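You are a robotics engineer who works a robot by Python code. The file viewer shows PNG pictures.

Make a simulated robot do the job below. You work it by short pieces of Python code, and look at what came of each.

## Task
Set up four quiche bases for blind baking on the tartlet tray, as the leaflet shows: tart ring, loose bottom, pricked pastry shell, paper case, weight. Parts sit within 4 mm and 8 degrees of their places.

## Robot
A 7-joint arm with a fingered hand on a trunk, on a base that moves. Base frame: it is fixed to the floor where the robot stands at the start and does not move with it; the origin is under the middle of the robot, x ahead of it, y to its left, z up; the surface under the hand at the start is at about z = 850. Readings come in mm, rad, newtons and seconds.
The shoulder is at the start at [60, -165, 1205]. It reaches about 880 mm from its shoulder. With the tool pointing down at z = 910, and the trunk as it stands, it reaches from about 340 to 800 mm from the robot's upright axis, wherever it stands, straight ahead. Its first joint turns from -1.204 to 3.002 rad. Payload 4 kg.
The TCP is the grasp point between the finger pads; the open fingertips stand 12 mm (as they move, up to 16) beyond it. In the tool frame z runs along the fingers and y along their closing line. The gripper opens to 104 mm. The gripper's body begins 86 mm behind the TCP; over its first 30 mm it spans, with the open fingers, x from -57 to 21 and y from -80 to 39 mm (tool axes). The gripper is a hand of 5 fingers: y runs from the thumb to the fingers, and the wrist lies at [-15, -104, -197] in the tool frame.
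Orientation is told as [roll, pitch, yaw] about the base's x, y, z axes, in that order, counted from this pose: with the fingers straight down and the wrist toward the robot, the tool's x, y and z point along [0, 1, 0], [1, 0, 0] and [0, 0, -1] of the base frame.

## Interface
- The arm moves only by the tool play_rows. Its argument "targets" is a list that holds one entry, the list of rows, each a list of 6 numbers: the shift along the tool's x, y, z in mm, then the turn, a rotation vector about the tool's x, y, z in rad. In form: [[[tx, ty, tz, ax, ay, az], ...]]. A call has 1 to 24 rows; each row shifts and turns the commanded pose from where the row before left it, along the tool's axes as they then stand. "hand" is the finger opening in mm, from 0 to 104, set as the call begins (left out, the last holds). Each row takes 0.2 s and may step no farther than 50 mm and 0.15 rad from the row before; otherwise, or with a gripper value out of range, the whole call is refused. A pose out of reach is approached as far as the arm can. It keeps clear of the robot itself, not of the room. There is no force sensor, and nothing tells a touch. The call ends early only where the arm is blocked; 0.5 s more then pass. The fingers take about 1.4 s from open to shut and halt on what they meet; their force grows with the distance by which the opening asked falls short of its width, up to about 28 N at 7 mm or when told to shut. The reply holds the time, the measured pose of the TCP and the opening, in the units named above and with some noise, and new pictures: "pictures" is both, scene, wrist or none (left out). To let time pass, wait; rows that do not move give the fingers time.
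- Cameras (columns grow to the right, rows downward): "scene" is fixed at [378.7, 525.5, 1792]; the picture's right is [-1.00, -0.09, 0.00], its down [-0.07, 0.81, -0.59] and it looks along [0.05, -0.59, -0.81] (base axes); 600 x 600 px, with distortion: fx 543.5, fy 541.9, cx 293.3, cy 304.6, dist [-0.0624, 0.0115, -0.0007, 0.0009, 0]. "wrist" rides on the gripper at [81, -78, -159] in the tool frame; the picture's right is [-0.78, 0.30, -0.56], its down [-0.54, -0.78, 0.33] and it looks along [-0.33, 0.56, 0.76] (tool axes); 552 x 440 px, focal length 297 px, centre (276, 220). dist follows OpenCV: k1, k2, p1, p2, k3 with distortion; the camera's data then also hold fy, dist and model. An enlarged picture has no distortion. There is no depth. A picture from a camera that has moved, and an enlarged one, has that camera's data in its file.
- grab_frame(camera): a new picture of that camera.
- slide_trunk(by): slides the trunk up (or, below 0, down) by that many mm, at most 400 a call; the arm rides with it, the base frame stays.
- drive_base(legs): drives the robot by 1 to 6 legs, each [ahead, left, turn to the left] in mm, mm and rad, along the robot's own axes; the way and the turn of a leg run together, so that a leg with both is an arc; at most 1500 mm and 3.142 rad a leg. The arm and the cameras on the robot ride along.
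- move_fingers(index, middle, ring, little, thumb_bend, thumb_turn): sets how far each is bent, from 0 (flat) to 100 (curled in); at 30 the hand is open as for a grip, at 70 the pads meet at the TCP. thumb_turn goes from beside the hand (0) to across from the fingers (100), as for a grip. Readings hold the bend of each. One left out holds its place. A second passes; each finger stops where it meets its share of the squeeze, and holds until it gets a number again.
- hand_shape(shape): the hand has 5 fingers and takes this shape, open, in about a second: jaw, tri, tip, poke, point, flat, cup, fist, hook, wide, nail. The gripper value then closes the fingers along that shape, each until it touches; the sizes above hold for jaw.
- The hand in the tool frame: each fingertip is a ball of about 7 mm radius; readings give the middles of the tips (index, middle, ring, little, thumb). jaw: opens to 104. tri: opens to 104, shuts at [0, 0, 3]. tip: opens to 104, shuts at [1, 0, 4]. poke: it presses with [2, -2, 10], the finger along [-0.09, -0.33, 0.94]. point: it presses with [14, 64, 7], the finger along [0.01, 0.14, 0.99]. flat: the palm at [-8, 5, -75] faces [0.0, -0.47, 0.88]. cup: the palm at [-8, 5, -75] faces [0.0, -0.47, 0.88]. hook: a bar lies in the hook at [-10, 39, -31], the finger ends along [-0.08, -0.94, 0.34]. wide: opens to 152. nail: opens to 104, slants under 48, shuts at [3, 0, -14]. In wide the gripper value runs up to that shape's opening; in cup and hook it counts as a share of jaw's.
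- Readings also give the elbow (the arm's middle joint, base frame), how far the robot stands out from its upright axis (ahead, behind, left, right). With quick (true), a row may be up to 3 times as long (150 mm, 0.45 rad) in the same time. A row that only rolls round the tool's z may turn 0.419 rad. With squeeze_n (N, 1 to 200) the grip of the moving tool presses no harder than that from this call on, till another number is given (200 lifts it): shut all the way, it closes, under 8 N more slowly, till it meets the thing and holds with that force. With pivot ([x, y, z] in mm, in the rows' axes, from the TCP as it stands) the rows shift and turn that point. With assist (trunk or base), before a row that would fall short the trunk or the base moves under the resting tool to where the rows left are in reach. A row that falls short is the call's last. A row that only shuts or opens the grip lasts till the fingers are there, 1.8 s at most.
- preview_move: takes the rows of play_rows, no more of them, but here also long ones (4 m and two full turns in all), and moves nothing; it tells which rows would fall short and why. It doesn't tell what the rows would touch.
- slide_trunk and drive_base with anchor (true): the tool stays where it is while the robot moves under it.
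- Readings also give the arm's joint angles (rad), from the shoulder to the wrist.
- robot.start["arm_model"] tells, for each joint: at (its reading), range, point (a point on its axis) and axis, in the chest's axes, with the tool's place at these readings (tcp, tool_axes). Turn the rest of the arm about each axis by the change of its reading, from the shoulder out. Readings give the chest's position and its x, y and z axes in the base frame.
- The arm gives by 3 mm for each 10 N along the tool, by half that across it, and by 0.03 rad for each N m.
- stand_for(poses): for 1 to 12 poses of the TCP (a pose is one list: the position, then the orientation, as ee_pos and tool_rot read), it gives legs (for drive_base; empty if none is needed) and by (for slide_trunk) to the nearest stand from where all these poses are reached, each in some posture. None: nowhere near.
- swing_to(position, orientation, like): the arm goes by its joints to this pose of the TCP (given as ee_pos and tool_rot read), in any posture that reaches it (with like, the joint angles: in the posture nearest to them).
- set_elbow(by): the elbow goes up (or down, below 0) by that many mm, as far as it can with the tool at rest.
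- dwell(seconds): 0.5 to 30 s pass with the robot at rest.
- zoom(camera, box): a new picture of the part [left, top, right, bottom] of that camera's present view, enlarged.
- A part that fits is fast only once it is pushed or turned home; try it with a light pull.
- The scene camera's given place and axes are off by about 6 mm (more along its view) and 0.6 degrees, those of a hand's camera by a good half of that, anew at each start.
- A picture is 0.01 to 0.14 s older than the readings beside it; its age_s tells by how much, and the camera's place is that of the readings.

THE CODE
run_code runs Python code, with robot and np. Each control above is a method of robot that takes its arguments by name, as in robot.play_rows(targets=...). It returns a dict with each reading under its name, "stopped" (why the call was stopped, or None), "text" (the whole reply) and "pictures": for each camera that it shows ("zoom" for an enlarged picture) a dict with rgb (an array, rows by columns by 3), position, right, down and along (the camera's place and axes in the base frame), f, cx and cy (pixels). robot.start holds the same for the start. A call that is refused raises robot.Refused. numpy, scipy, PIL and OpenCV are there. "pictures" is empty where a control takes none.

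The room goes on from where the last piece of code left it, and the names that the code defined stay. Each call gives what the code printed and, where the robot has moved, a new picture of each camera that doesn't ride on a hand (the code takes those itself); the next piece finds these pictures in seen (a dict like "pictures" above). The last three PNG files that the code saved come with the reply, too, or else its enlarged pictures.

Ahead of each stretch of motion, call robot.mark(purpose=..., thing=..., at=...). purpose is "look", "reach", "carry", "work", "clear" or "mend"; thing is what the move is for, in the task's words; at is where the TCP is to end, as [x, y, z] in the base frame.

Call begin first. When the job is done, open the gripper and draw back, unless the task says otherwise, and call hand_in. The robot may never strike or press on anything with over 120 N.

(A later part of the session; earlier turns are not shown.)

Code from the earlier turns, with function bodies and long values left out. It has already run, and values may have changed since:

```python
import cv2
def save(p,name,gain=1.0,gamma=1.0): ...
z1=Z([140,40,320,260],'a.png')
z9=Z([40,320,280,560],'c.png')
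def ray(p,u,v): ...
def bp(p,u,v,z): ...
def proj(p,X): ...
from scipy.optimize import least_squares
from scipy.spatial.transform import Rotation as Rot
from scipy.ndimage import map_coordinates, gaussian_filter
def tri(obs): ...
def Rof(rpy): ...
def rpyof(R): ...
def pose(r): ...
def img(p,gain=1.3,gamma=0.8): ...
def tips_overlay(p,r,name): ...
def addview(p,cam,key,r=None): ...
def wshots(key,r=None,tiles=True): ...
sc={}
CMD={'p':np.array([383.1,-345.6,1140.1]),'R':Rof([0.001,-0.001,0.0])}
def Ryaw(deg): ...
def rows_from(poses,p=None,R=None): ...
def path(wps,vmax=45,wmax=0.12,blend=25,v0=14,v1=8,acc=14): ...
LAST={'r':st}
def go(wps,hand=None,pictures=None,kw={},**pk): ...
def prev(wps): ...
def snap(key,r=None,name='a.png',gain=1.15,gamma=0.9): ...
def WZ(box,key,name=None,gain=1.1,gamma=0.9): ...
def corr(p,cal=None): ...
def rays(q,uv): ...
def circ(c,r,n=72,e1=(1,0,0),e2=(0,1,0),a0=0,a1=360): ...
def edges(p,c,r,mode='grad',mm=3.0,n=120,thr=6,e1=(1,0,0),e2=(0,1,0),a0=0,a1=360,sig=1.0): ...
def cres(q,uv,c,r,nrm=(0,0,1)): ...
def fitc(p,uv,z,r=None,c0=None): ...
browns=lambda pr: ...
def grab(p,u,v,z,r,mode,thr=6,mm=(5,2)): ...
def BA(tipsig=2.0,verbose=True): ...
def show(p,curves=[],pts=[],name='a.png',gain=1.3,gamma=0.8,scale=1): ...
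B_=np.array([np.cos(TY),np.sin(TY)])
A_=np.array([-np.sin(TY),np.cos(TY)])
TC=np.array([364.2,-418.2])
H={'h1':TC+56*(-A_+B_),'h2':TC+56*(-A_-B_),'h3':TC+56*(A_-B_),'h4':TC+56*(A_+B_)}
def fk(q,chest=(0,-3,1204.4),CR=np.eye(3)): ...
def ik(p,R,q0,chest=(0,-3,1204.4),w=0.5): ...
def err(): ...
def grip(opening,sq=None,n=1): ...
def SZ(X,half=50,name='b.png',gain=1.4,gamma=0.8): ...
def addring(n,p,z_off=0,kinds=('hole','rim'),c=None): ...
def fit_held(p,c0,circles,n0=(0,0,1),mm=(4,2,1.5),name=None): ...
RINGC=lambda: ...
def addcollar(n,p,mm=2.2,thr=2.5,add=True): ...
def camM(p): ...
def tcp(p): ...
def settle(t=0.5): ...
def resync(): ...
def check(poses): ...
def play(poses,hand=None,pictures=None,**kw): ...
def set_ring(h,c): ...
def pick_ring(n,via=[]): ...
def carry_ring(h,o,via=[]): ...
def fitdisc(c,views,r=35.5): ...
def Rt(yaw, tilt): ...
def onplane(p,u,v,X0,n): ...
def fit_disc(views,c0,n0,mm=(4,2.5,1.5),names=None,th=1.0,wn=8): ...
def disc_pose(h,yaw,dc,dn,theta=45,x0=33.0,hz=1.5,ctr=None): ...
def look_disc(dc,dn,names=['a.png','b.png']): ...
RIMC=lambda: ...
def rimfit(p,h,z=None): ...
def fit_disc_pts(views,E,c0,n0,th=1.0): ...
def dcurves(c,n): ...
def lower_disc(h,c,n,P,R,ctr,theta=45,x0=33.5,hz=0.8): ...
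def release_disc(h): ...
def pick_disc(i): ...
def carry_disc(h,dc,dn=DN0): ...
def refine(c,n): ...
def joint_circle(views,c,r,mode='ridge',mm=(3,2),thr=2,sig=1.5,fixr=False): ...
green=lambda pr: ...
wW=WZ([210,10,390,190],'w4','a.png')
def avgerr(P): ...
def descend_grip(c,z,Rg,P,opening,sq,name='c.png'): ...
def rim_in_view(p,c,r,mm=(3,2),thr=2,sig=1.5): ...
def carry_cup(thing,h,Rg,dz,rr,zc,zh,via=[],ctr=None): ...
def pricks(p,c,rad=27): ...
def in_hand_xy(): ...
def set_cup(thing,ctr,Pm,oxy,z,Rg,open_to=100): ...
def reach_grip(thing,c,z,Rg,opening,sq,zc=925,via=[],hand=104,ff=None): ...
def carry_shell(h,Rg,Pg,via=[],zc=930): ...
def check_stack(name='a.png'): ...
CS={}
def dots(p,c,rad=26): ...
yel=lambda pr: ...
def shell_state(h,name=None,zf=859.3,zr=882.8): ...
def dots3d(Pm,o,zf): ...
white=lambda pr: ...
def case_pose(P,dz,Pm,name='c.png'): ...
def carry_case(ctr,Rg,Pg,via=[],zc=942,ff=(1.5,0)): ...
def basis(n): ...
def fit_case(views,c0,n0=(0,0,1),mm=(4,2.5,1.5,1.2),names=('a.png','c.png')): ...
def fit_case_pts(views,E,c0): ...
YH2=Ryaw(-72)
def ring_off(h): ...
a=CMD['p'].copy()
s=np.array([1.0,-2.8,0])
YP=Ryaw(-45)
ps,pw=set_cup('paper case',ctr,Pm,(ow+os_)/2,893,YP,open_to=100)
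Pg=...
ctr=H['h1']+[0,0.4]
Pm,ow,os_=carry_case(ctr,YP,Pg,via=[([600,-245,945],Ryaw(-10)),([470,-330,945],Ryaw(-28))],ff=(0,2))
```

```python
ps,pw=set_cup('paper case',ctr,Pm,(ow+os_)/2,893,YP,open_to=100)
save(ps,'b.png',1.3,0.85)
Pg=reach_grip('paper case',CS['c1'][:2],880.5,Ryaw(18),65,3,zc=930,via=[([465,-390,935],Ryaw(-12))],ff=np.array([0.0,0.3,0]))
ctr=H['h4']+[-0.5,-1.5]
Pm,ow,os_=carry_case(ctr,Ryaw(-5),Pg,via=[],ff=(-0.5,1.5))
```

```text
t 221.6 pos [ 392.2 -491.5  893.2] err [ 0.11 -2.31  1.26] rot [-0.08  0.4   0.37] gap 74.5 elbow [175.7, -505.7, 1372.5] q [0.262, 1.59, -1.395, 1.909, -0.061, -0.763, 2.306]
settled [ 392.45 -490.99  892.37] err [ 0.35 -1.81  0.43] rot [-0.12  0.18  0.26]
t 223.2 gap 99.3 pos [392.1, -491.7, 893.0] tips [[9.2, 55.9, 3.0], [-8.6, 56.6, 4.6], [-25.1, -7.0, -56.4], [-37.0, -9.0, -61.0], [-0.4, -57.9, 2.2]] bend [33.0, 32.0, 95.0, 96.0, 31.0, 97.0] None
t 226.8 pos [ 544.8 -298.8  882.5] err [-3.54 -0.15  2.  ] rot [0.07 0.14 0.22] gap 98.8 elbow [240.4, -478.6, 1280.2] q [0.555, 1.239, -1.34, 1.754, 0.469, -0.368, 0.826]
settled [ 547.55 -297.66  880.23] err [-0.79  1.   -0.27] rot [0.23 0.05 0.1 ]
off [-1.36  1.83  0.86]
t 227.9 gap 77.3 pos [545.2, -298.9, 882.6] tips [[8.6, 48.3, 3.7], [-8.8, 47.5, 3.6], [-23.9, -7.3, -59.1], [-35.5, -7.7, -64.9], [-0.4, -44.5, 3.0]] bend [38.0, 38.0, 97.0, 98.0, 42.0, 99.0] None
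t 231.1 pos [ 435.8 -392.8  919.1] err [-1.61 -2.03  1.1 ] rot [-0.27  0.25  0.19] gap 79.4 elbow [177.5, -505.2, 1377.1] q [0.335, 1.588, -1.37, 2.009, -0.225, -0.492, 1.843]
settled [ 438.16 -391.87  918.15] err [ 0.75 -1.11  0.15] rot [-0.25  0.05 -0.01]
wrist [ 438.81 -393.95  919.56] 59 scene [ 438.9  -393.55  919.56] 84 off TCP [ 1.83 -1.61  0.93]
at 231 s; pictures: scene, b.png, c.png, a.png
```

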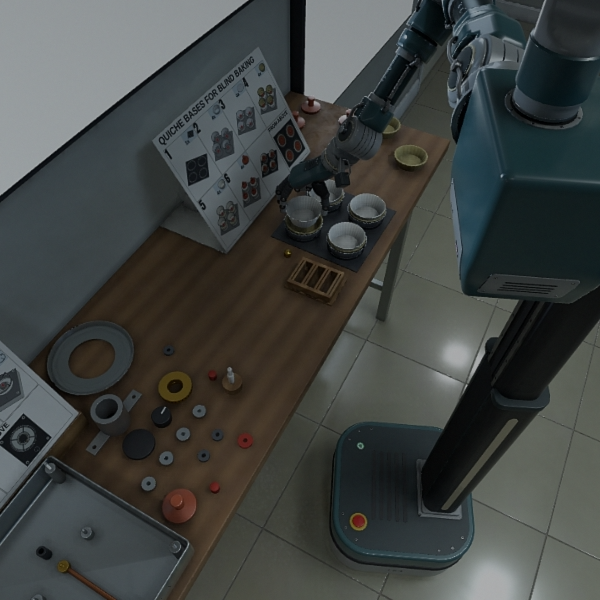

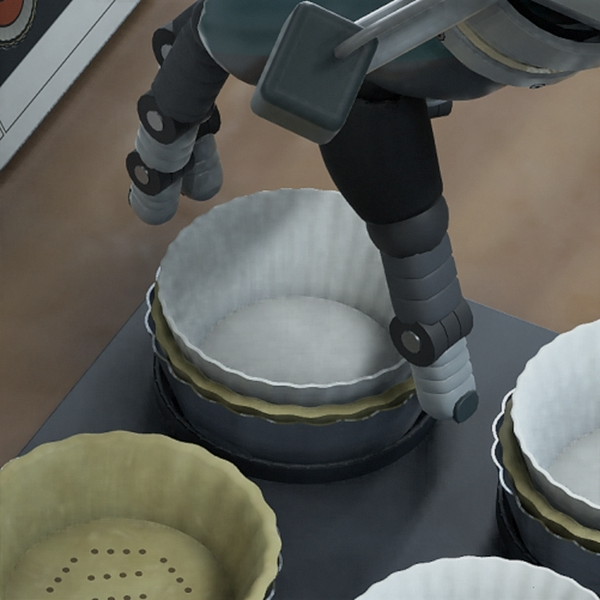

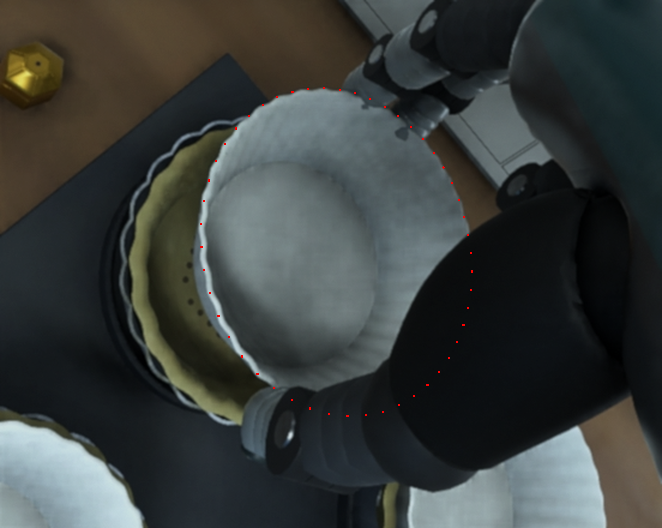

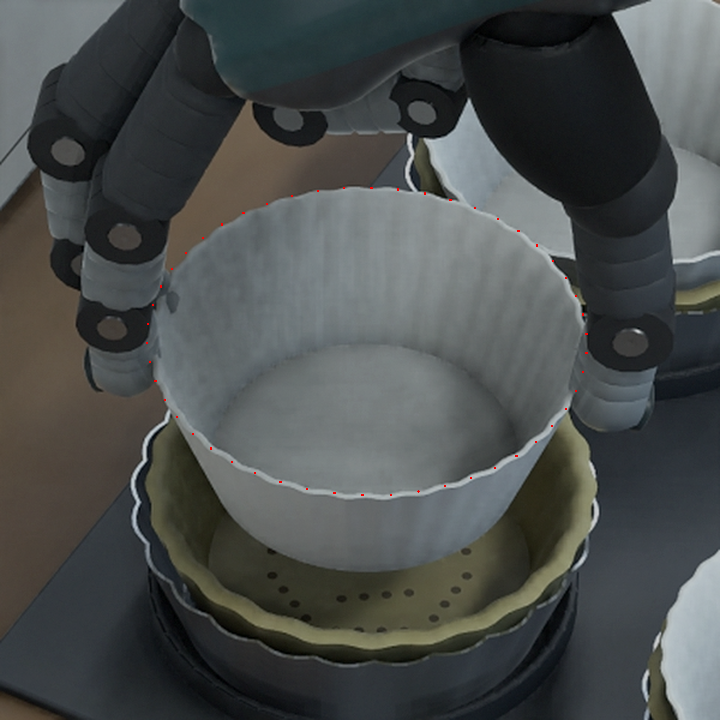

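```python
ps,pw=set_cup('paper case',ctr,Pm,(ow+os_)/2,893,Ryaw(-5),open_to=100)
save(ps,'b.png',1.3,0.85)
pf=sc['far']; 
for n,a,b in [('wA',(386,221),(427,327)),('wB',(157,136),(342,106)),('wC',(64,230),(205,66))]:
    print(n,tri([(corr(pf),*a),(corr(wW),*b)]))
pn=SZ([592,278,870],half=28,name='a.png',gain=1.3); pA=SZ([350,-825,870],half=14,name='c.png')
```

```text
t 232.2 pos [ 435.2 -390.5  894.2] err [-1.27 -1.22  1.82] rot [-0.27  0.25  0.07] gap 79.4 elbow [182.4, -503.7, 1353.6] q [0.316, 1.522, -1.382, 1.944, -0.29, -0.497, 1.892]
settled [ 436.67 -390.74  893.67] err [ 0.2  -1.46  1.29] rot [-0.16  0.   -0.02]
t 233.8 gap 96.3 pos [435.1, -390.7, 894.4] tips [[9.1, 57.0, 2.6], [-8.9, 56.8, 4.1], [-25.4, -7.5, -55.8], [-36.4, -8.4, -61.6], [-0.4, -58.4, 2.1]] bend [32.0, 32.0, 95.0, 96.0, 34.0, 97.0] None
wA (array([ 344.72, -835.88,  885.34]), [0.8, 0.8])
wB (array([ 458.45, -884.81,  891.63]), [0.3, 0.3])
wC (array([ 496.71, -805.29,  890.05]), [0.4, 0.4])
at 234 s; pictures: scene, b.png, a.png, c.png
```

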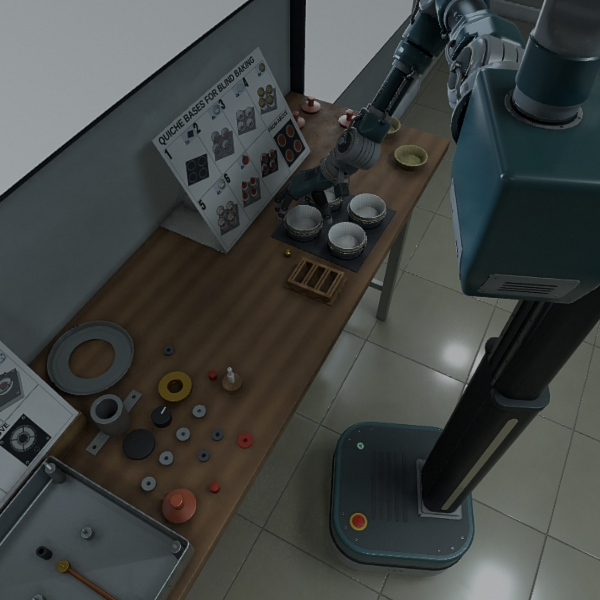

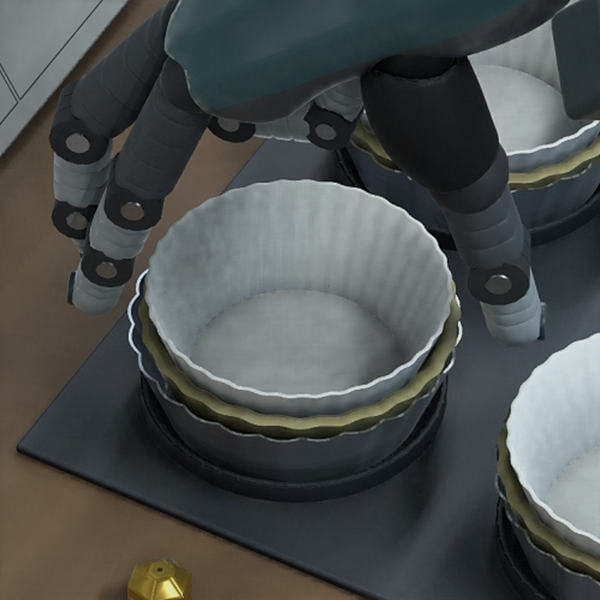

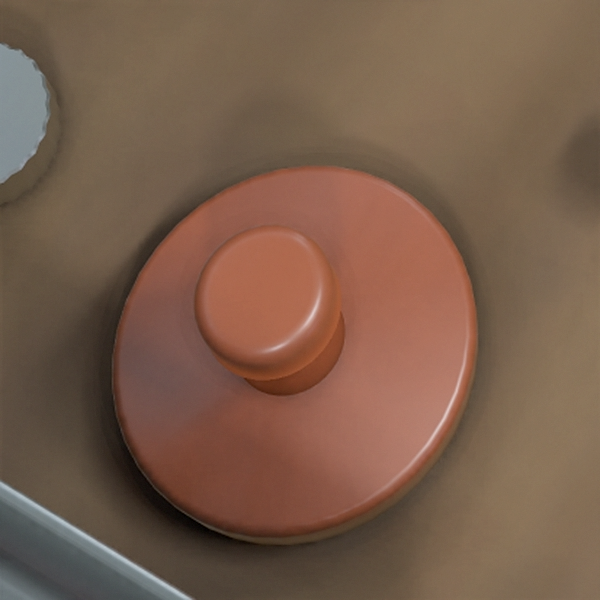

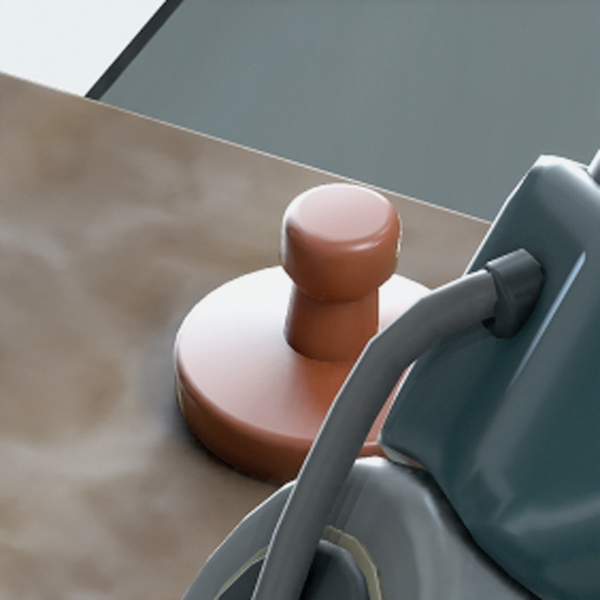

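```python
def hull_res(p,uv,pts):
    q=corr(p); hh=cv2.convexHull(proj(q,pts).astype(np.float32)); s=q['f']/((pts.mean(0)-q['position'])@q['along'])
    return np.array([cv2.pointPolygonTest(hh,(float(u),float(v)),True)/s for u,v in uv])
def rcyl(xy,r,z0,z1,b): return np.r_[circ([*xy,z0],r-b,60),circ([*xy,z0+0.3*b],r-0.3*b,60),circ([*xy,z0+b],r,60),circ([*xy,z1-b],r,60),circ([*xy,z1-0.3*b],r-0.3*b,60),circ([*xy,z1],r-b,60)]
def lsq(f,x0,**k):
    x0=np.array(x0,float); return least_squares(f,x0,jac=lambda x:np.array([(f(x+0.05*d)-f(x-0.05*d))/0.1 for d in np.eye(len(x0))]).T,max_nfev=60,**k)
OB=[(pn,'wN',[(113,370),(120,315),(150,255),(200,205),(260,174),(330,166),(390,183),(440,225),(470,285),(478,350),(465,420),(430,475),(380,517),(320,541),(270,544),(210,532),(160,495),(125,435)],[(195,305),(205,265),(235,235),(270,225),(305,237),(333,270),(342,310),(330,345),(300,372),(262,380),(225,365),(203,340)]),
(pf,'wA',[(320,285),(330,258),(360,243),(410,244),(435,262),(442,285),(432,308),(405,323),(380,326),(345,319),(325,302)],[(363,228),(370,213),(386,208),(403,213),(410,228),(406,244),(386,252),(367,244)]),
(pA,'wA',[(175,350),(190,308),(230,280),(270,267),(178,400),(205,446),(250,474),(285,482)],[(281,230),(290,200),(315,186),(345,183),(380,193),(401,220),(401,255),(385,287),(340,302),(300,289),(281,262)]),
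(pf,'wB',[(98,200),(106,173),(130,159),(185,161),(207,174),(215,196),(207,218),(185,234),(155,238),(120,230),(102,214)],[(135,143),(142,129),(157,124),(173,129),(180,143),(176,160),(157,167),(139,160)]),
(pf,'wC',[(95,253),(115,266),(124,288),(118,310),(98,327)],[(44,228),(52,220),(66,218),(81,223),(87,238),(82,256),(68,262)]),
(wW,'wC',[(112,100),(118,72),(140,62),(170,68),(215,115),(226,145),(215,172),(188,180),(150,165),(122,132)],[(178,72),(187,50),(205,46),(224,62),(229,80),(218,98),(200,101),(184,90)]),
(wW,'wB',[(261,135),(268,108),(287,102),(310,110),(345,158),(350,182),(338,200),(318,204),(290,188),(268,160)],[(320,112),(327,95),(342,91),(357,106),(360,122),(350,135),(336,137),(324,127)]),
(wW,'wA',[(335,350),(342,322),(362,310),(388,317),(426,365),(345,383)],[(401,337),(408,318),(425,311),(442,322),(447,340),(438,356),(420,359),(406,351)])]
WN=['wN','wA','wB','wC']
def f(x):
    Rb,Tb,Rk,Zk,Hk=x[8:13]; out=[]
    for p_,n_,a,b in OB:
        xy=x[2*WN.index(n_):][:2]; w=0.5 if p_ is wW else 1
        out+=[w*hull_res(p_,a,rcyl(xy,Rb,850,850+Tb,1.5)),w*hull_res(p_,b,rcyl(xy,Rk,Zk-Hk,Zk,2.5))]
    return np.concatenate(out)
o=lsq(f,[592,278,345,-830,458,-885,497,-805,28,9,10,890,13]); print(o.x,o.fun.std())
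WT={n_:o.x[2*i:2*i+2] for i,n_ in enumerate(WN)}; WD=o.x[8:]
for n_ in WN: print(n_,WT[n_],'a',WT[n_]@A_,'b',WT[n_]@B_)
SZ([600,290,870],half=55,name='a.png');
qs=corr(z9)
for nm,(u,v) in dict(tray_corner=(378,548),tray_mid=(200,448),red=(440,403),nut=(277,401)).items(): print(nm,bp(qs,u,v,870 if nm[0]!='t' else 880))
```

```text
[ 592.45  276.58  343.82 -830.17  458.02 -890.89  497.   -808.63   29.1    10.03   11.04  889.34   11.91] 0.5321433561439705
wN [592.45 276.58] a 495.5051383075234 b 426.57840665252587
wA [ 343.82 -830.17] a -615.706119828204 b 654.4456187242928
wB [ 458.02 -890.89] a -624.1591000095992 b 783.5146399788124
wC [ 497.   -808.63] a -533.147006813242 b 785.265017989347
tray_corner [558.12 337.59 880.  ]
tray_mid [690.97 286.73 880.  ]
red [536.74 238.43 870.  ]
nut [650.17 247.81 870.  ]
at 234 s; pictures: a.png
```

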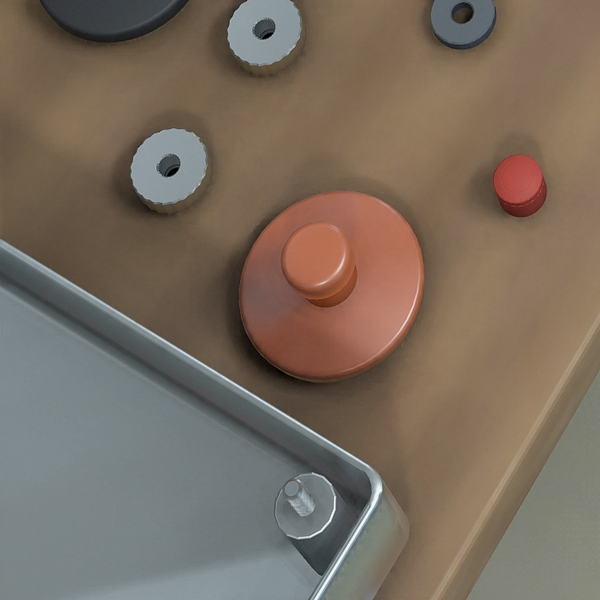

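```python
YW=Ryaw(40)
robot.mark(purpose='reach',thing='weight',at=[*WT['wN'],887])
a=CMD['p'].copy()
go([([a[0],a[1],935],CMD['R']),([455,-330,960],CMD['R'])],hand=100,blend=15,v0=12,v1=35,acc=14) if False else None
ps_=path([([a[0],a[1],945],CMD['R']),([520,-100,975],Ryaw(15)),([*WT['wN'],970],YW),([*WT['wN'],915],YW)],blend=35,v0=14,v1=4,acc=12)
print(len(ps_))
play(ps_,hand=46,squeeze_n=12)
P,R=settle(0.7); print(LAST['r']['fingertips'])
def weight_fit(pw,xy,z0=850,name='a.png',mm=(4,2.5,1.5),fitz=False):
    q=corr(pw); xy=np.array(xy,float); Rb,Tb,Rk,Zk,Hk=WD; z=z0
    I=gaussian_filter(pw['rgb'].astype(float),(0.8,0.8,0)); red=(I[...,0]-I[...,1])/(I[...,0]+I[...,1]+10)
    for m in mm:
        hh=cv2.convexHull(proj(q,rcyl(xy,Rb,z,z+Tb,1.5)).astype(np.float32))[:,0]; cen=hh.mean(0)
        s=q['f']/((np.r_[xy,z]-q['position'])@q['along']); t=np.arange(-m*s,m*s,0.25); E=[]
        for v in hh:
            d=(v-cen)/np.linalg.norm(v-cen); X=v+np.outer(t,d)
            if X.min()<1 or X[:,0].max()>I.shape[1]-2 or X[:,1].max()>I.shape[0]-2: continue
            g=map_coordinates(red,[X[:,1]-.5,X[:,0]-.5],order=1); sco=g[:-8]-g[8:]; i=np.argmax(sco)
            if sco[i]>0.025: E.append(X[i+4])
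        E=np.array(E)
        if fitz: o=lsq(lambda x: hull_res(pw,E,rcyl(x[:2],Rb,x[2],x[2]+Tb,1.5)),np.r_[xy,z],loss='cauchy',f_scale=0.5); xy,z=o.x[:2],o.x[2]
        else: o=lsq(lambda x: hull_res(pw,E,rcyl(x,Rb,z,z+Tb,1.5)),xy,loss='cauchy',f_scale=0.5); xy=o.x
    if name: show(pw,[circ([*xy,z+Tb-1],Rb,40),circ([*xy,z+1],Rb,40),circ([*xy,z+Zk-850-2],Rk,24)],name=name,gain=1.1,gamma=0.9,scale=1.3)
    print('weight',xy,z,(np.abs(o.fun)<0.7).sum(),'of',len(E)); return xy
pw=WZ([150,190,380,373],'x'); xy=weight_fit(pw,WT['wN']); print(xy-WT['wN'])
SZ([*WT['wN'],890],half=45,name='b.png');
```

```text
21
t 238.5 pos [590.8 277.7 915.4] err [-1.65  1.12  0.4 ] rot [0.06 0.2  0.16] gap 45.1 elbow [428.8, -101.1, 1174.8] q [0.89, -0.124, -1.546, 1.162, 0.44, -0.92, 0.826]
settled [591.5  278.87 913.81] err [-0.95  2.29 -1.19] rot [0.24 0.14 0.19]
[[7.5, 30.2, 4.2], [-9.1, 30.1, 3.7], [-24.8, -6.2, -55.1], [-37.3, -7.8, -60.9], [-0.9, -31.2, 2.5]]
weight [592.96 277.6 ] 850 49 of 56
[0.51 1.02]
at 238 s; pictures: scene, a.png, b.png
```

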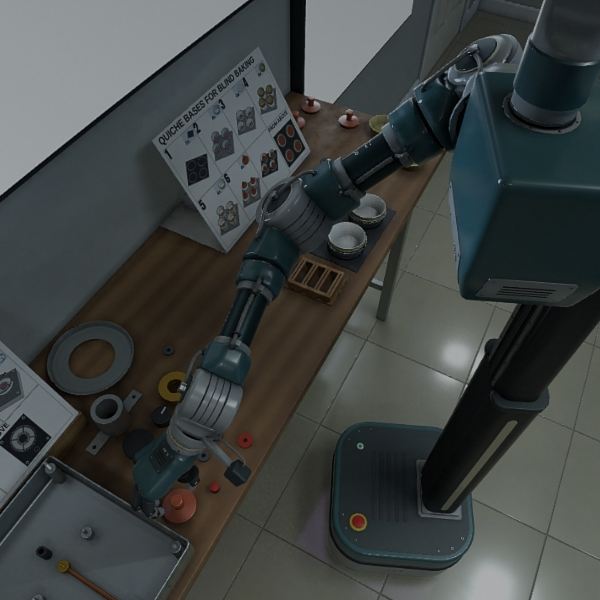

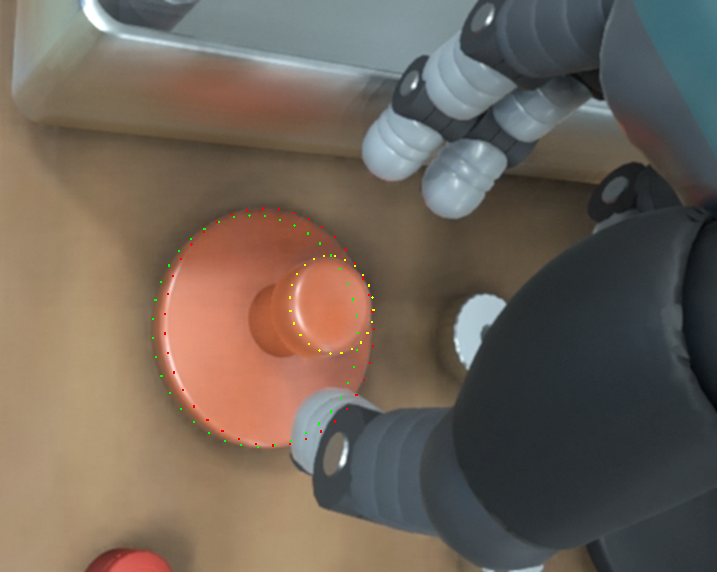

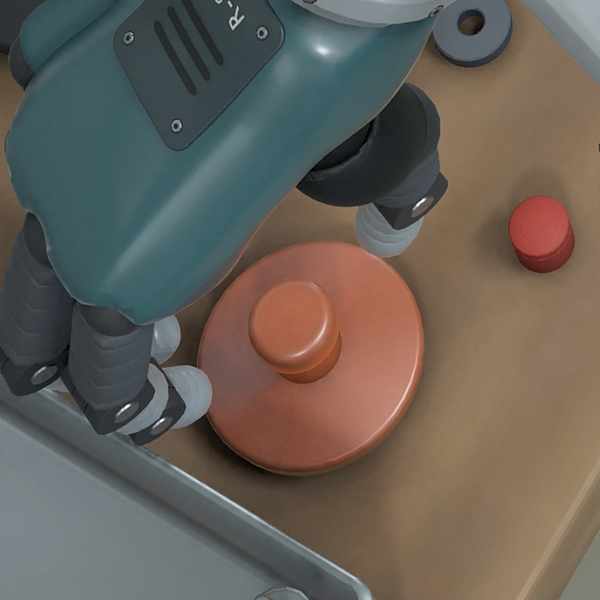

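```python
ps=SZ([*WT['wN'],890],half=45,name=None)
for z in (870,880,890,900):
    Aw=[bp(corr(pw),u/1.3,v/1.3,z) for u,v in [(150,37),(390,76)]]; As=[bp(corr(ps),u,v,z) for u,v in [(140,447),(340,575)]]
    print(z,[round(float((X[:2]-WT['wN'])@A_),1) for X in Aw+As])
```

```text
870 [67.7, 69.6, 41.5, 41.0]
880 [62.8, 64.6, 42.5, 42.0]
890 [57.9, 59.6, 43.5, 43.0]
900 [53.1, 54.7, 44.5, 44.0]
at 238 s; pictures: 478_zoom.png
```

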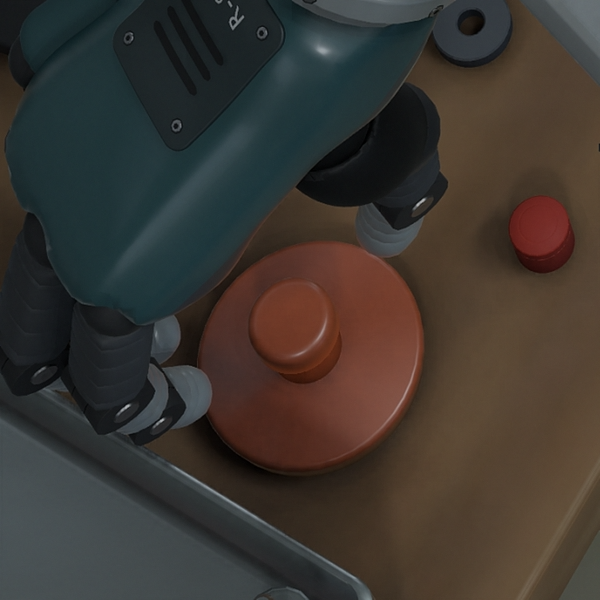

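```python
e=avgerr(P); tg=np.r_[(xy+WT['wN'])/2,887]-e; a=CMD['p'].copy(); YW=Ryaw(-4)
go([([tg[0],tg[1],a[2]+1],Ryaw(8)),(tg+[0,0,14],YW),(tg,YW)],hand=40,blend=10,v0=25,v1=4,acc=8,vmax=45,wmax=0.14)
P,R=settle(0.5); Pm=(P+pose(LAST['r'])[0])/2
pw=WZ([150,190,380,373],'x'); xy=weight_fit(pw,xy); print('in tool',R.T@(np.r_[xy,883.4]-P),'z',Pm[2])
SZ([*WT['wN'],890],half=45,name='b.png');
```

```text
t 241.5 pos [591.3 275.6 886.2] err [-2.71  0.22 -1.2 ] rot [-0.21  0.3   0.45] gap 40.4 elbow [383.4, -28.9, 1160.7] q [0.749, -0.356, -1.47, 0.88, 0.07, -1.286, 1.501]
settled [590.95 275.56 885.13] err [-3.06  0.17 -2.26] rot [-0.15  0.25  0.47]
weight [591.97 275.71] 850 35 of 58
in tool [0.22 1.02 1.73] z 885.6674567748319
at 241 s; pictures: scene, a.png, b.png
```

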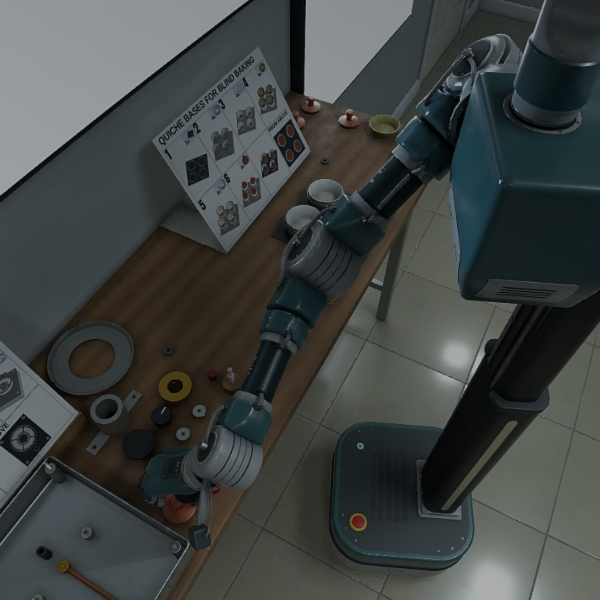

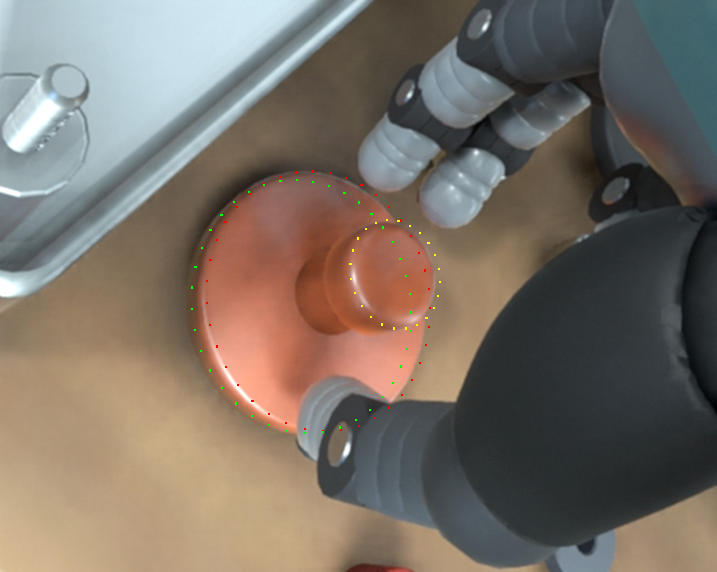

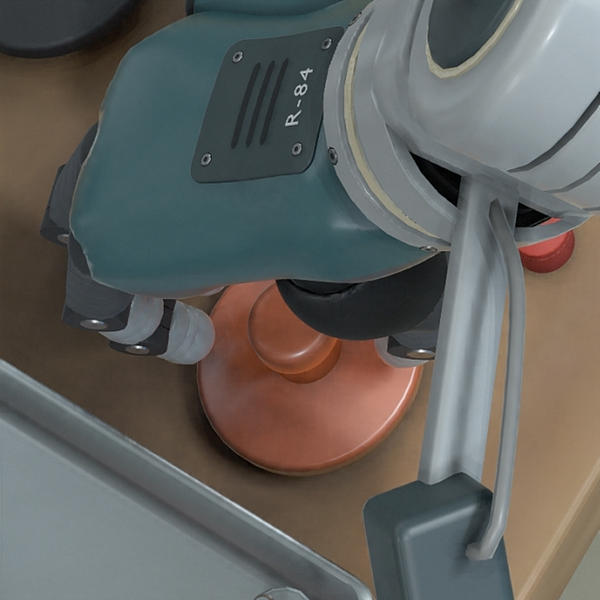

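```python
grip(0,sq=10); Pg=Pm.copy()
def case_state(h,name=None,zr=891.4):
    p=SZ([*H[h],880],half=25,name=None); c=np.r_[H[h],zr]
    for m in (4,2):
        e=edges(p,c,41.8,'ridge',m,thr=3,sig=1.2); x,res=fitc(p,e,zr,r=41.8,c0=c); c[:2]=x
    cf=np.r_[c[:2],zr-31.3]; e2=edges(p,cf,29.5,'grad',2.5,thr=2.5,a0=200,a1=340,sig=1.5); xf,res2=fitc(p,e2,cf[2],r=29.5,c0=cf)
    print(h,'case rim',x-H[h],(res<0.8).sum(),'floor',xf-H[h],(res2<0.6).sum())
    if name: show(p,[circ(c,41.8,50),circ([*xf,cf[2]],29.5,40)],name=name,gain=1.1,scale=1.3)
    return x
def carry_weight(ctr,Rg,Pg,via=[],zc=950,z1=None,ff=(0,2)):
    a=CMD['p'].copy(); R1=CMD['R'].copy(); robot.mark(purpose='carry',thing='weight',at=[*ctr,897])
    t=ctr+ff
    go([([a[0],a[1],z1 or zc],R1)]+via+[([*t,zc],Rg),([*t,926],Rg)],blend=22,v0=7,v1=4,acc=11,vmax=42)
    P,R=settle(0.7); Pm=(P+pose(LAST['r'])[0])/2; print(LAST['r']['fingertips'])
    pw=WZ([150,190,380,373],'x'); xy=weight_fit(pw,P[:2],z0=850+P[2]-Pg[2]); o=xy-P[:2]
    ps=SZ(Pm-[0,0,25],half=25,name=None); xs=weight_fit(ps,Pm[:2]+o,z0=850+Pm[2]-Pg[2],name='b.png')
    print('off TCP',o,'to place wrist',Pm[:2]+o-ctr,'scene',xs-ctr)
    return Pm,o,xs-Pm[:2]
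Pm,ow,os_=carry_weight(H['h3']+[0,-1],YP,Pg,via=[([500,0,982],Ryaw(-15)),([400,-250,965],Ryaw(-35))],z1=982)
for h in ['h1','h2','h4']: case_state(h)
```

```text
t 243.0 gap 15.5 pos [591.4, 276.0, 886.4] tips [[9.1, 15.1, 2.8], [-9.2, 12.0, 4.5], [-24.8, -6.2, -55.1], [-35.9, -8.3, -61.2], [-0.7, -19.4, 3.1]] bend [64.0, 66.0, 95.0, 96.0, 62.0, 100.0] None
t 248.1 pos [ 334.9 -345.9  928.1] err [-1.33 -2.01  2.1 ] rot [-0.16  0.32  0.42] gap 12.7 elbow [185.9, -502.7, 1345.7] q [0.358, 1.501, -1.628, 2.335, -0.173, -1.288, 2.368]
settled [ 336.02 -347.35  927.53] err [-0.21 -3.47  1.53] rot [-0.25  0.25  0.45]
[[8.9, 14.0, 4.0], [-8.3, 9.2, 4.2], [-24.8, -5.1, -65.2], [-37.1, -6.2, -71.6], [0.4, -14.5, 3.4]]
weight [ 336.82 -348.05] 891.8603196600025 32 of 49
weight [ 336.39 -346.28] 892.1464314425853 38 of 53
off TCP [ 0.8  -0.69] to place wrist [ 0.03 -1.43] scene [ 0.17 -0.4 ]
h1 case rim [-0.49  2.43] 54 floor [-0.36  1.1 ] 74
h2 case rim [-0.18 -0.16] 41 floor [-0.74 -0.91] 52
h4 case rim [-0.45 -1.47] 98 floor [ 0.12 -1.38] 44
at 248 s; pictures: scene, a.png, b.png
```

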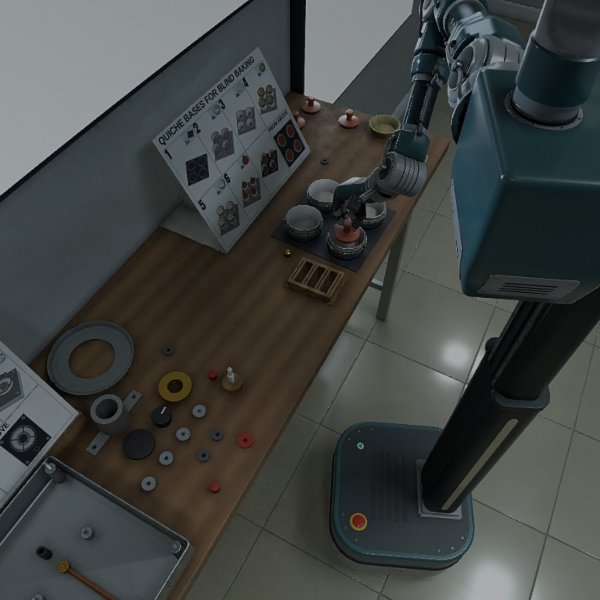

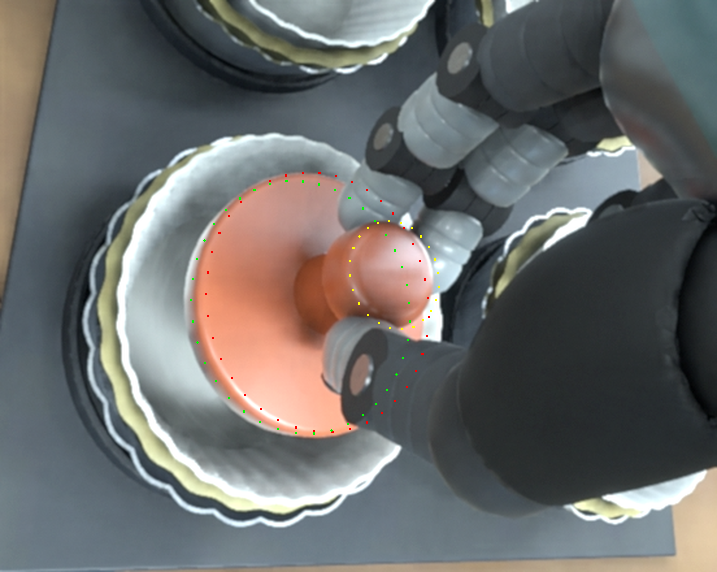

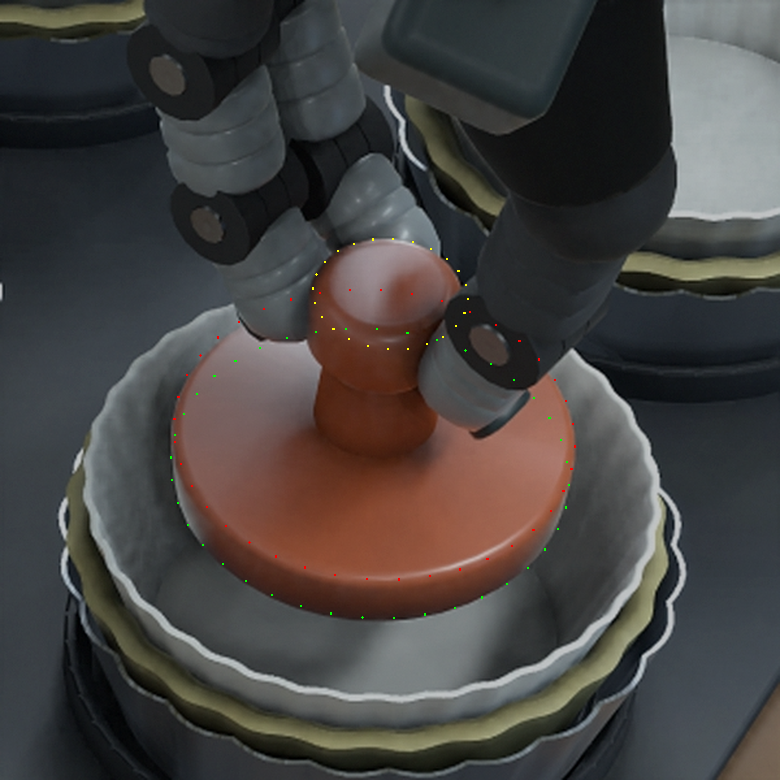

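```python
def set_weight(h,Pm,oxy,Pg,Rg,ctr):
    z=860.3+Pg[2]-850
    t=CMD['p']+np.r_[ctr-(Pm[:2]+oxy),z-Pm[2]]
    go([(t+[0,0,14],Rg),(t,Rg)],vmax=11,v0=7,v1=2.5,acc=3,blend=5)
    P,R=settle(0.4); pa=SZ([*ctr,880],half=25,name='a.png')
    robot.mark(purpose='clear',thing='weight',at=[*ctr,950])
    grip(42)
    SZ([*ctr,880],half=25,name='b.png'); pw=WZ([150,190,380,373],'x','c.png')
x=case_state('h3')
ctr=H['h3']+0.7*np.clip(x-H['h3'],-2,2)
set_weight('h3',Pm,(ow+os_)/2,Pg,YP,ctr)
```

```text
h3 case rim [-0.21 -0.45] 86 floor [-1.04  0.06] 17
t 249.5 pos [ 334.4 -346.1  896.5] err [-1.59 -3.81  2.35] rot [-0.24  0.24  0.42] gap 12.6 elbow [193.5, -499.2, 1320.2] q [0.332, 1.422, -1.635, 2.241, -0.204, -1.278, 2.4]
settled [ 335.59 -345.62  896.06] err [-0.4  -3.33  1.9 ] rot [-0.17  0.1   0.38]
t 251.8 gap 42.4 pos [335.6, -343.9, 896.2] tips [[8.0, 27.6, 4.3], [-8.6, 27.5, 3.7], [-24.5, -7.1, -54.8], [-36.2, -9.0, -61.9], [-0.4, -28.7, 4.1]] bend [54.0, 54.0, 95.0, 96.0, 54.0, 100.0] None
at 252 s; pictures: scene, a.png, b.png, c.png
```

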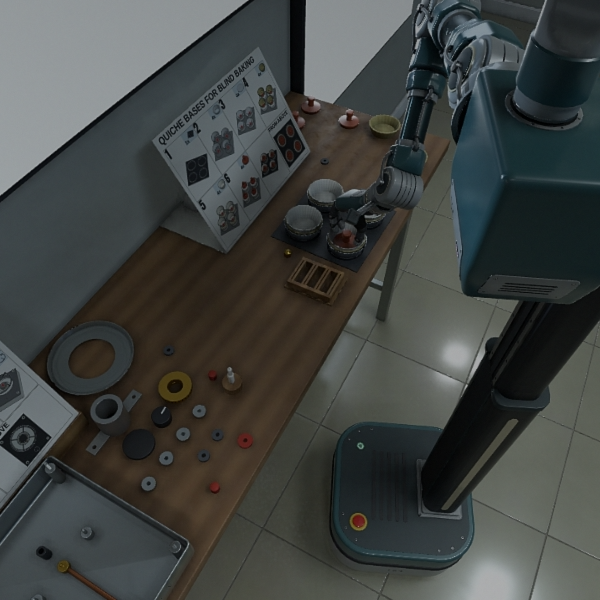

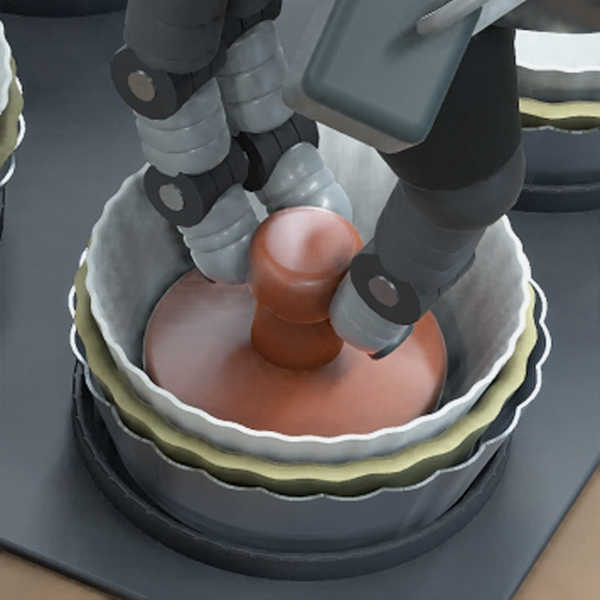

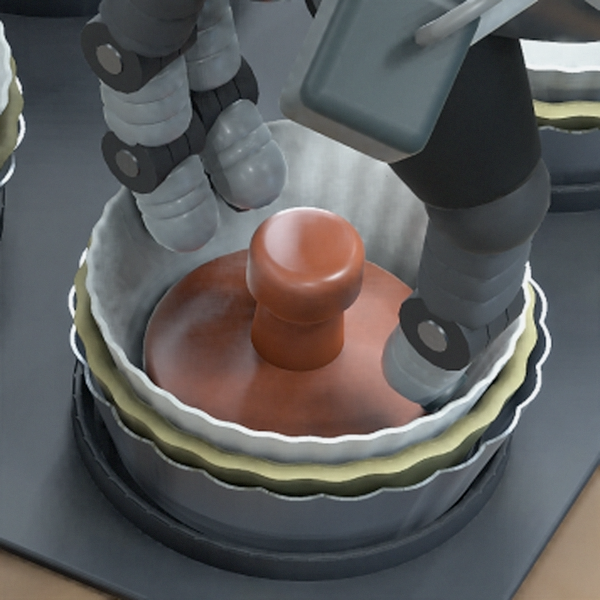

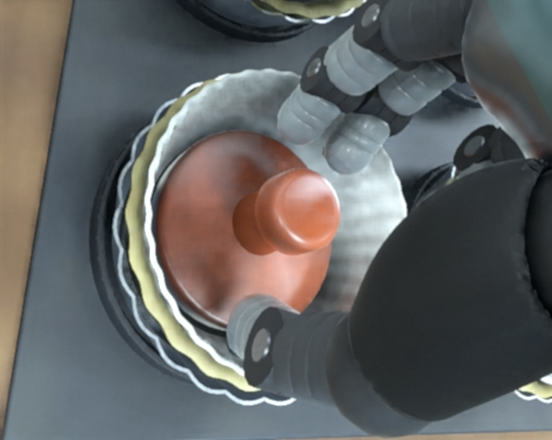

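```python
ps=SZ([*ctr,880],half=25,name=None); pw=WZ([150,190,380,373],'x')
print('knob top',tri([(corr(ps),306,243),(corr(pw),302,207)]),H['h3'])
X=bp(corr(z1),379,22,1115); print('leaflet top right',X,X[:2]@A_,X[:2]@B_)
PS=[([*WT['wB'],887],-50),([*WT['wC'],887],-28),([*WT['wA'],887],-60),([*H['h2'],950],-15),([*H['h1'],950],-35),([*H['h4'],950],-35),([*H['h2'],896],-15)]
print(robot.stand_for(poses=[[*map(float,p_),0,0,float(np.radians(y))] for p_,y in PS])['text'])
for base in [(40,-190),(10,-200)]:
    print(base)
    for p_,y in PS:
        q,e,pts=ik(np.array(p_,float),Ryaw(y),[0.3,1.5,-1.4,1.9,0,-0.8,2.0],(base[0],base[1]-3,1385)); print(np.round(p_),y,q,round(e,1),'elbow',pts[3].round(),round(np.linalg.norm(pts[5]-pts[1])))
```

```text
knob top (array([ 337.85, -332.85,  913.16]), [0.2, 0.2]) [ 336.23 -344.89]
leaflet top right [ 579.58 -740.14 1115.  ] -436.78657098796054 832.4263667220984
legs: [[75.0, -225.0, 0.0]]
by: 0.0
(40, -190)
[ 458. -891.  887.] -50 [ 0.51  1.22 -1.15  0.81  1.21 -0.35  0.79] 0.0 elbow [ 171. -667. 1274.] 622
[ 497. -809.  887.] -28 [ 0.55  1.26 -1.23  1.02  1.32 -0.26  0.47] 0.0 elbow [ 170. -672. 1285.] 596
[ 344. -830.  887.] -60 [ 0.34  1.52 -1.36  1.42  0.34 -0.47  2.1 ] 0.0 elbow [ 115. -692. 1354.] 527
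[ 291. -447.  950.] -15 [ 0.23  1.45 -1.45  2.44 -0.3  -1.16  1.94] 0.0 elbow [ 116. -689. 1329.] 266
[ 393. -493.  950.] -35 [ 0.45  1.34 -1.3   2.24  0.14 -1.26  1.93] 0.0 elbow [ 146. -681. 1303.] 324
[ 438. -391.  950.] -35 [ 0.58  0.99 -1.32  2.18  0.18 -1.56  1.86] 0.0 elbow [ 215. -628. 1220.] 342
[ 291. -447.  896.] -15 [ 0.2   1.33 -1.47  2.27 -0.37 -1.12  1.98] 0.0 elbow [ 121. -680. 1289.] 315
(10, -200)
[ 458. -891.  887.] -50 [ 0.56  1.15 -1.1   0.75  1.16 -0.41  0.76] 0.0 elbow [ 159. -667. 1260.] 629
[ 497. -809.  887.] -28 [ 0.58  1.18 -1.16  0.95  1.29 -0.33  0.44] 0.0 elbow [ 156. -672. 1269.] 605
[ 344. -830.  887.] -60 [ 0.39  1.48 -1.33  1.4   0.44 -0.53  1.97] 0.0 elbow [  93. -701. 1341.] 531
[ 291. -447.  950.] -15 [ 0.3   1.39 -1.41  2.41 -0.18 -1.17  1.85] 0.0 elbow [  96. -695. 1312.] 275
[ 393. -493.  950.] -35 [ 0.51  1.27 -1.29  2.18  0.2  -1.28  1.87] 0.0 elbow [ 133. -683. 1285.] 341
[ 438. -391.  950.] -35 [ 0.64  0.93 -1.31  2.1   0.22 -1.56  1.83] 0.0 elbow [ 205. -624. 1213.] 364
[ 291. -447.  896.] -15 [ 0.26  1.28 -1.44  2.25 -0.27 -1.12  1.9 ] 0.0 elbow [ 102. -684. 1276.] 323
at 252 s; pictures: scene, 504_zoom.png, 505_zoom.png
```

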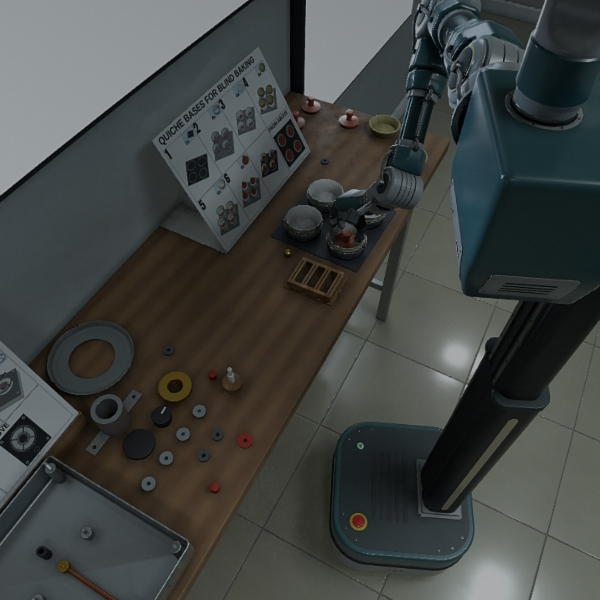

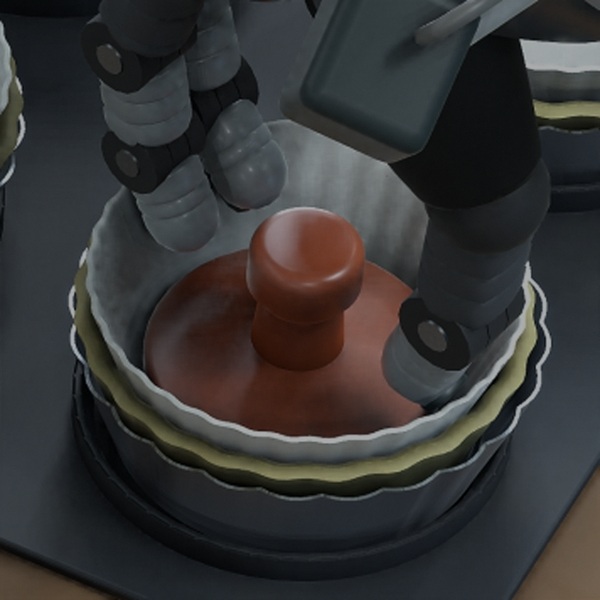

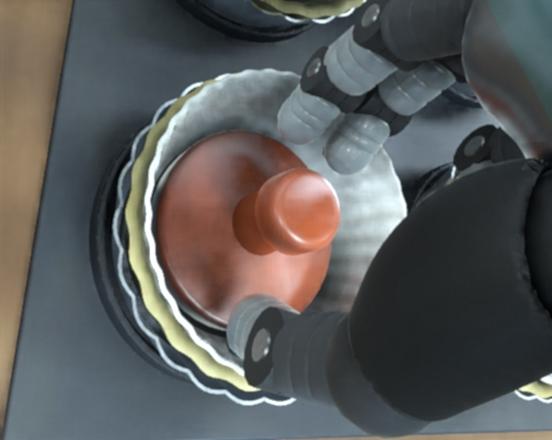

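```python
print(bp(corr(ps),306,243,899.6),bp(corr(pw),302,207,899.6))
a=CMD['p'].copy()
go([([a[0],a[1],925],YP),([a[0]+20,a[1]-20,945],YP)],blend=12,v0=8,v1=10,acc=8)
robot.mark(purpose='reach',thing='weight',at=[*WT['wA'],887])
r=robot.drive_base(legs=[[-55,-206,0]]); LAST['r']=r; print(r['text'])
CMD['p']=CMD['p']+[-55,-206,0]; P,R=settle(0.5)
```

```text
[ 337.4  -346.07  899.6 ] [ 337.39 -342.7   899.6 ]
t 253.1 pos [ 354.4 -363.6  946.9] err [-1.59 -1.31  1.9 ] rot [-0.08  0.4   0.42] gap 42.4 elbow [178.6, -502.6, 1369.7] q [0.389, 1.574, -1.562, 2.347, -0.084, -1.218, 2.302]
time_s: 255.6
ee_pos: [302.0, -567.0, 946.6]
tool_rot: [-0.006, 0.003, -0.775]
finger_gap: 42.4
shape: tri
bend: [54.0, 54.0, 95.0, 96.0, 54.0, 100.0]
fingertips: [[8.0, 27.6, 4.3], [-8.6, 27.5, 3.7], [-24.5, -7.1, -54.8], [-36.2, -9.0, -61.9], [-0.4, -28.7, 4.1]]
joint angles: [0.389, 1.574, -1.562, 2.346, -0.087, -1.218, 2.304]
elbow: [129.6, -704.8, 1368.8]
trunk travel left (down, up): [-883.0, 27.0]
robot x, y, heading: [52.5, -205.9, 0.006]
stands out: [296.0, 240.0, 240.0, 579.0]
chest position: [57.5, -210.3, 1388.4]
chest axes: [[1.0, 0.0043, -0.0004], [-0.0043, 1.0, 0.0041], [0.0005, -0.0041, 1.0]]
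settled [ 304.08 -568.53  945.93] err [ 3.09 -0.24  0.93] rot [-0.2   0.22  0.6 ]
at 256 s; pictures: scene
```

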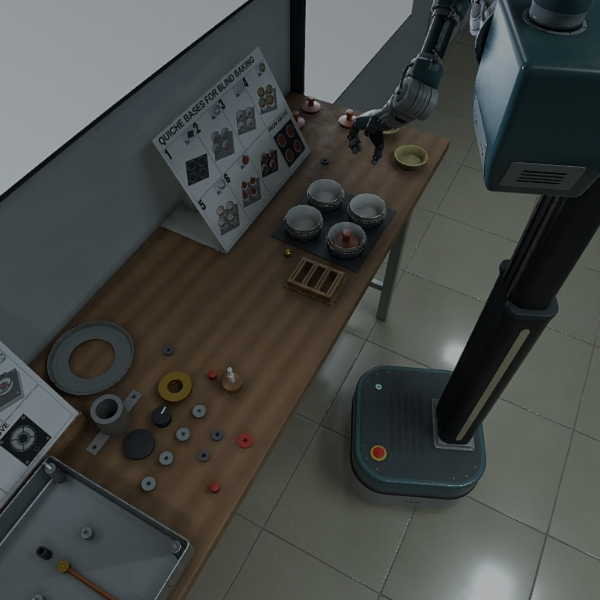

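```python
CMD['R']=Rot.from_euler('z',np.radians(0.55)).as_matrix()@CMD['R']; CMD['p']=resync()
CC={h:case_state(h) for h in H}
for h in H: ring_off(h)
SZ([*TC,880],half=50,name='b.png',gain=1.3)
def reach_weight(n,Rg,via=[],zc=940,z1=None):
    a=CMD['p'].copy(); R1=CMD['R'].copy(); robot.mark(purpose='reach',thing='weight',at=[*WT[n],887])
    first=[([a[0],a[1],z1],R1)] if z1 else []
    go(first+via+[([*WT[n],zc],Rg),([*WT[n],912],Rg)],blend=22,v0=10,v1=4,acc=11,hand=42)
    P,R=settle(0.7); pw=WZ([150,190,380,373],'x'); xy=weight_fit(pw,WT[n]); print('vs scene',xy-WT[n])
    return P,xy
def grip_weight(P,xy,Rg):
    t=CMD['p']+np.r_[xy-P[:2],886.7-(P[2]+LAST['r']['ee_pos'][2])/2]
    go([(t+[0,0,12],Rg),(t,Rg)],vmax=12,v0=8,v1=4,acc=4,blend=5)
    P,R=settle(0.3); Pm=(P+pose(LAST['r'])[0])/2
    pw=WZ([150,190,380,373],'x'); xy=weight_fit(pw,xy,name=None); o=R.T@(np.r_[xy,883.4]-P); print('in tool',o,'z',Pm[2])
    assert abs(o[0])<3 and abs(o[1])<4 and abs(Pm[2]-886.7)<2.5
    grip(0,sq=10); return Pm
YA=Ryaw(-55)
P,xy=reach_weight('wA',YA)
snap('x',name='c.png');
```

```text
cmd est [ 303.37 -567.15  947.48] had [ 300.99 -568.29  945.  ]
h1 case rim [0.36 1.76] 76 floor [-0.85  1.44] 58
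h2 case rim [-0.4  -0.04] 79 floor [-0.92 -0.79] 63
h3 case rim [0.21 0.08] 104 floor [1.56 0.35] 24
h4 case rim [-0.44 -1.5 ] 95 floor [-0.36 -1.49] 40
h1 ring [-0.07  1.63] 83
h2 ring [0.23 1.95] 89
h3 ring [-1.07  0.74] 131
h4 ring [0.16 0.3 ] 118
t 258.3 pos [ 342.  -831.6  910.9] err [-1.82 -1.43 -1.1 ] rot [-0.24  0.53  0.11] gap 42.4 elbow [120.5, -709.7, 1393.0] q [0.382, 1.639, -1.456, 1.581, 0.19, -0.476, 2.21]
settled [ 341.48 -832.92  911.  ] err [-2.34 -2.74 -1.  ] rot [-0.49  0.31 -0.05]
weight [ 342.56 -831.69] 850 35 of 43
vs scene [-1.25 -1.52]
at 258 s; pictures: scene, b.png, a.png, c.png
```

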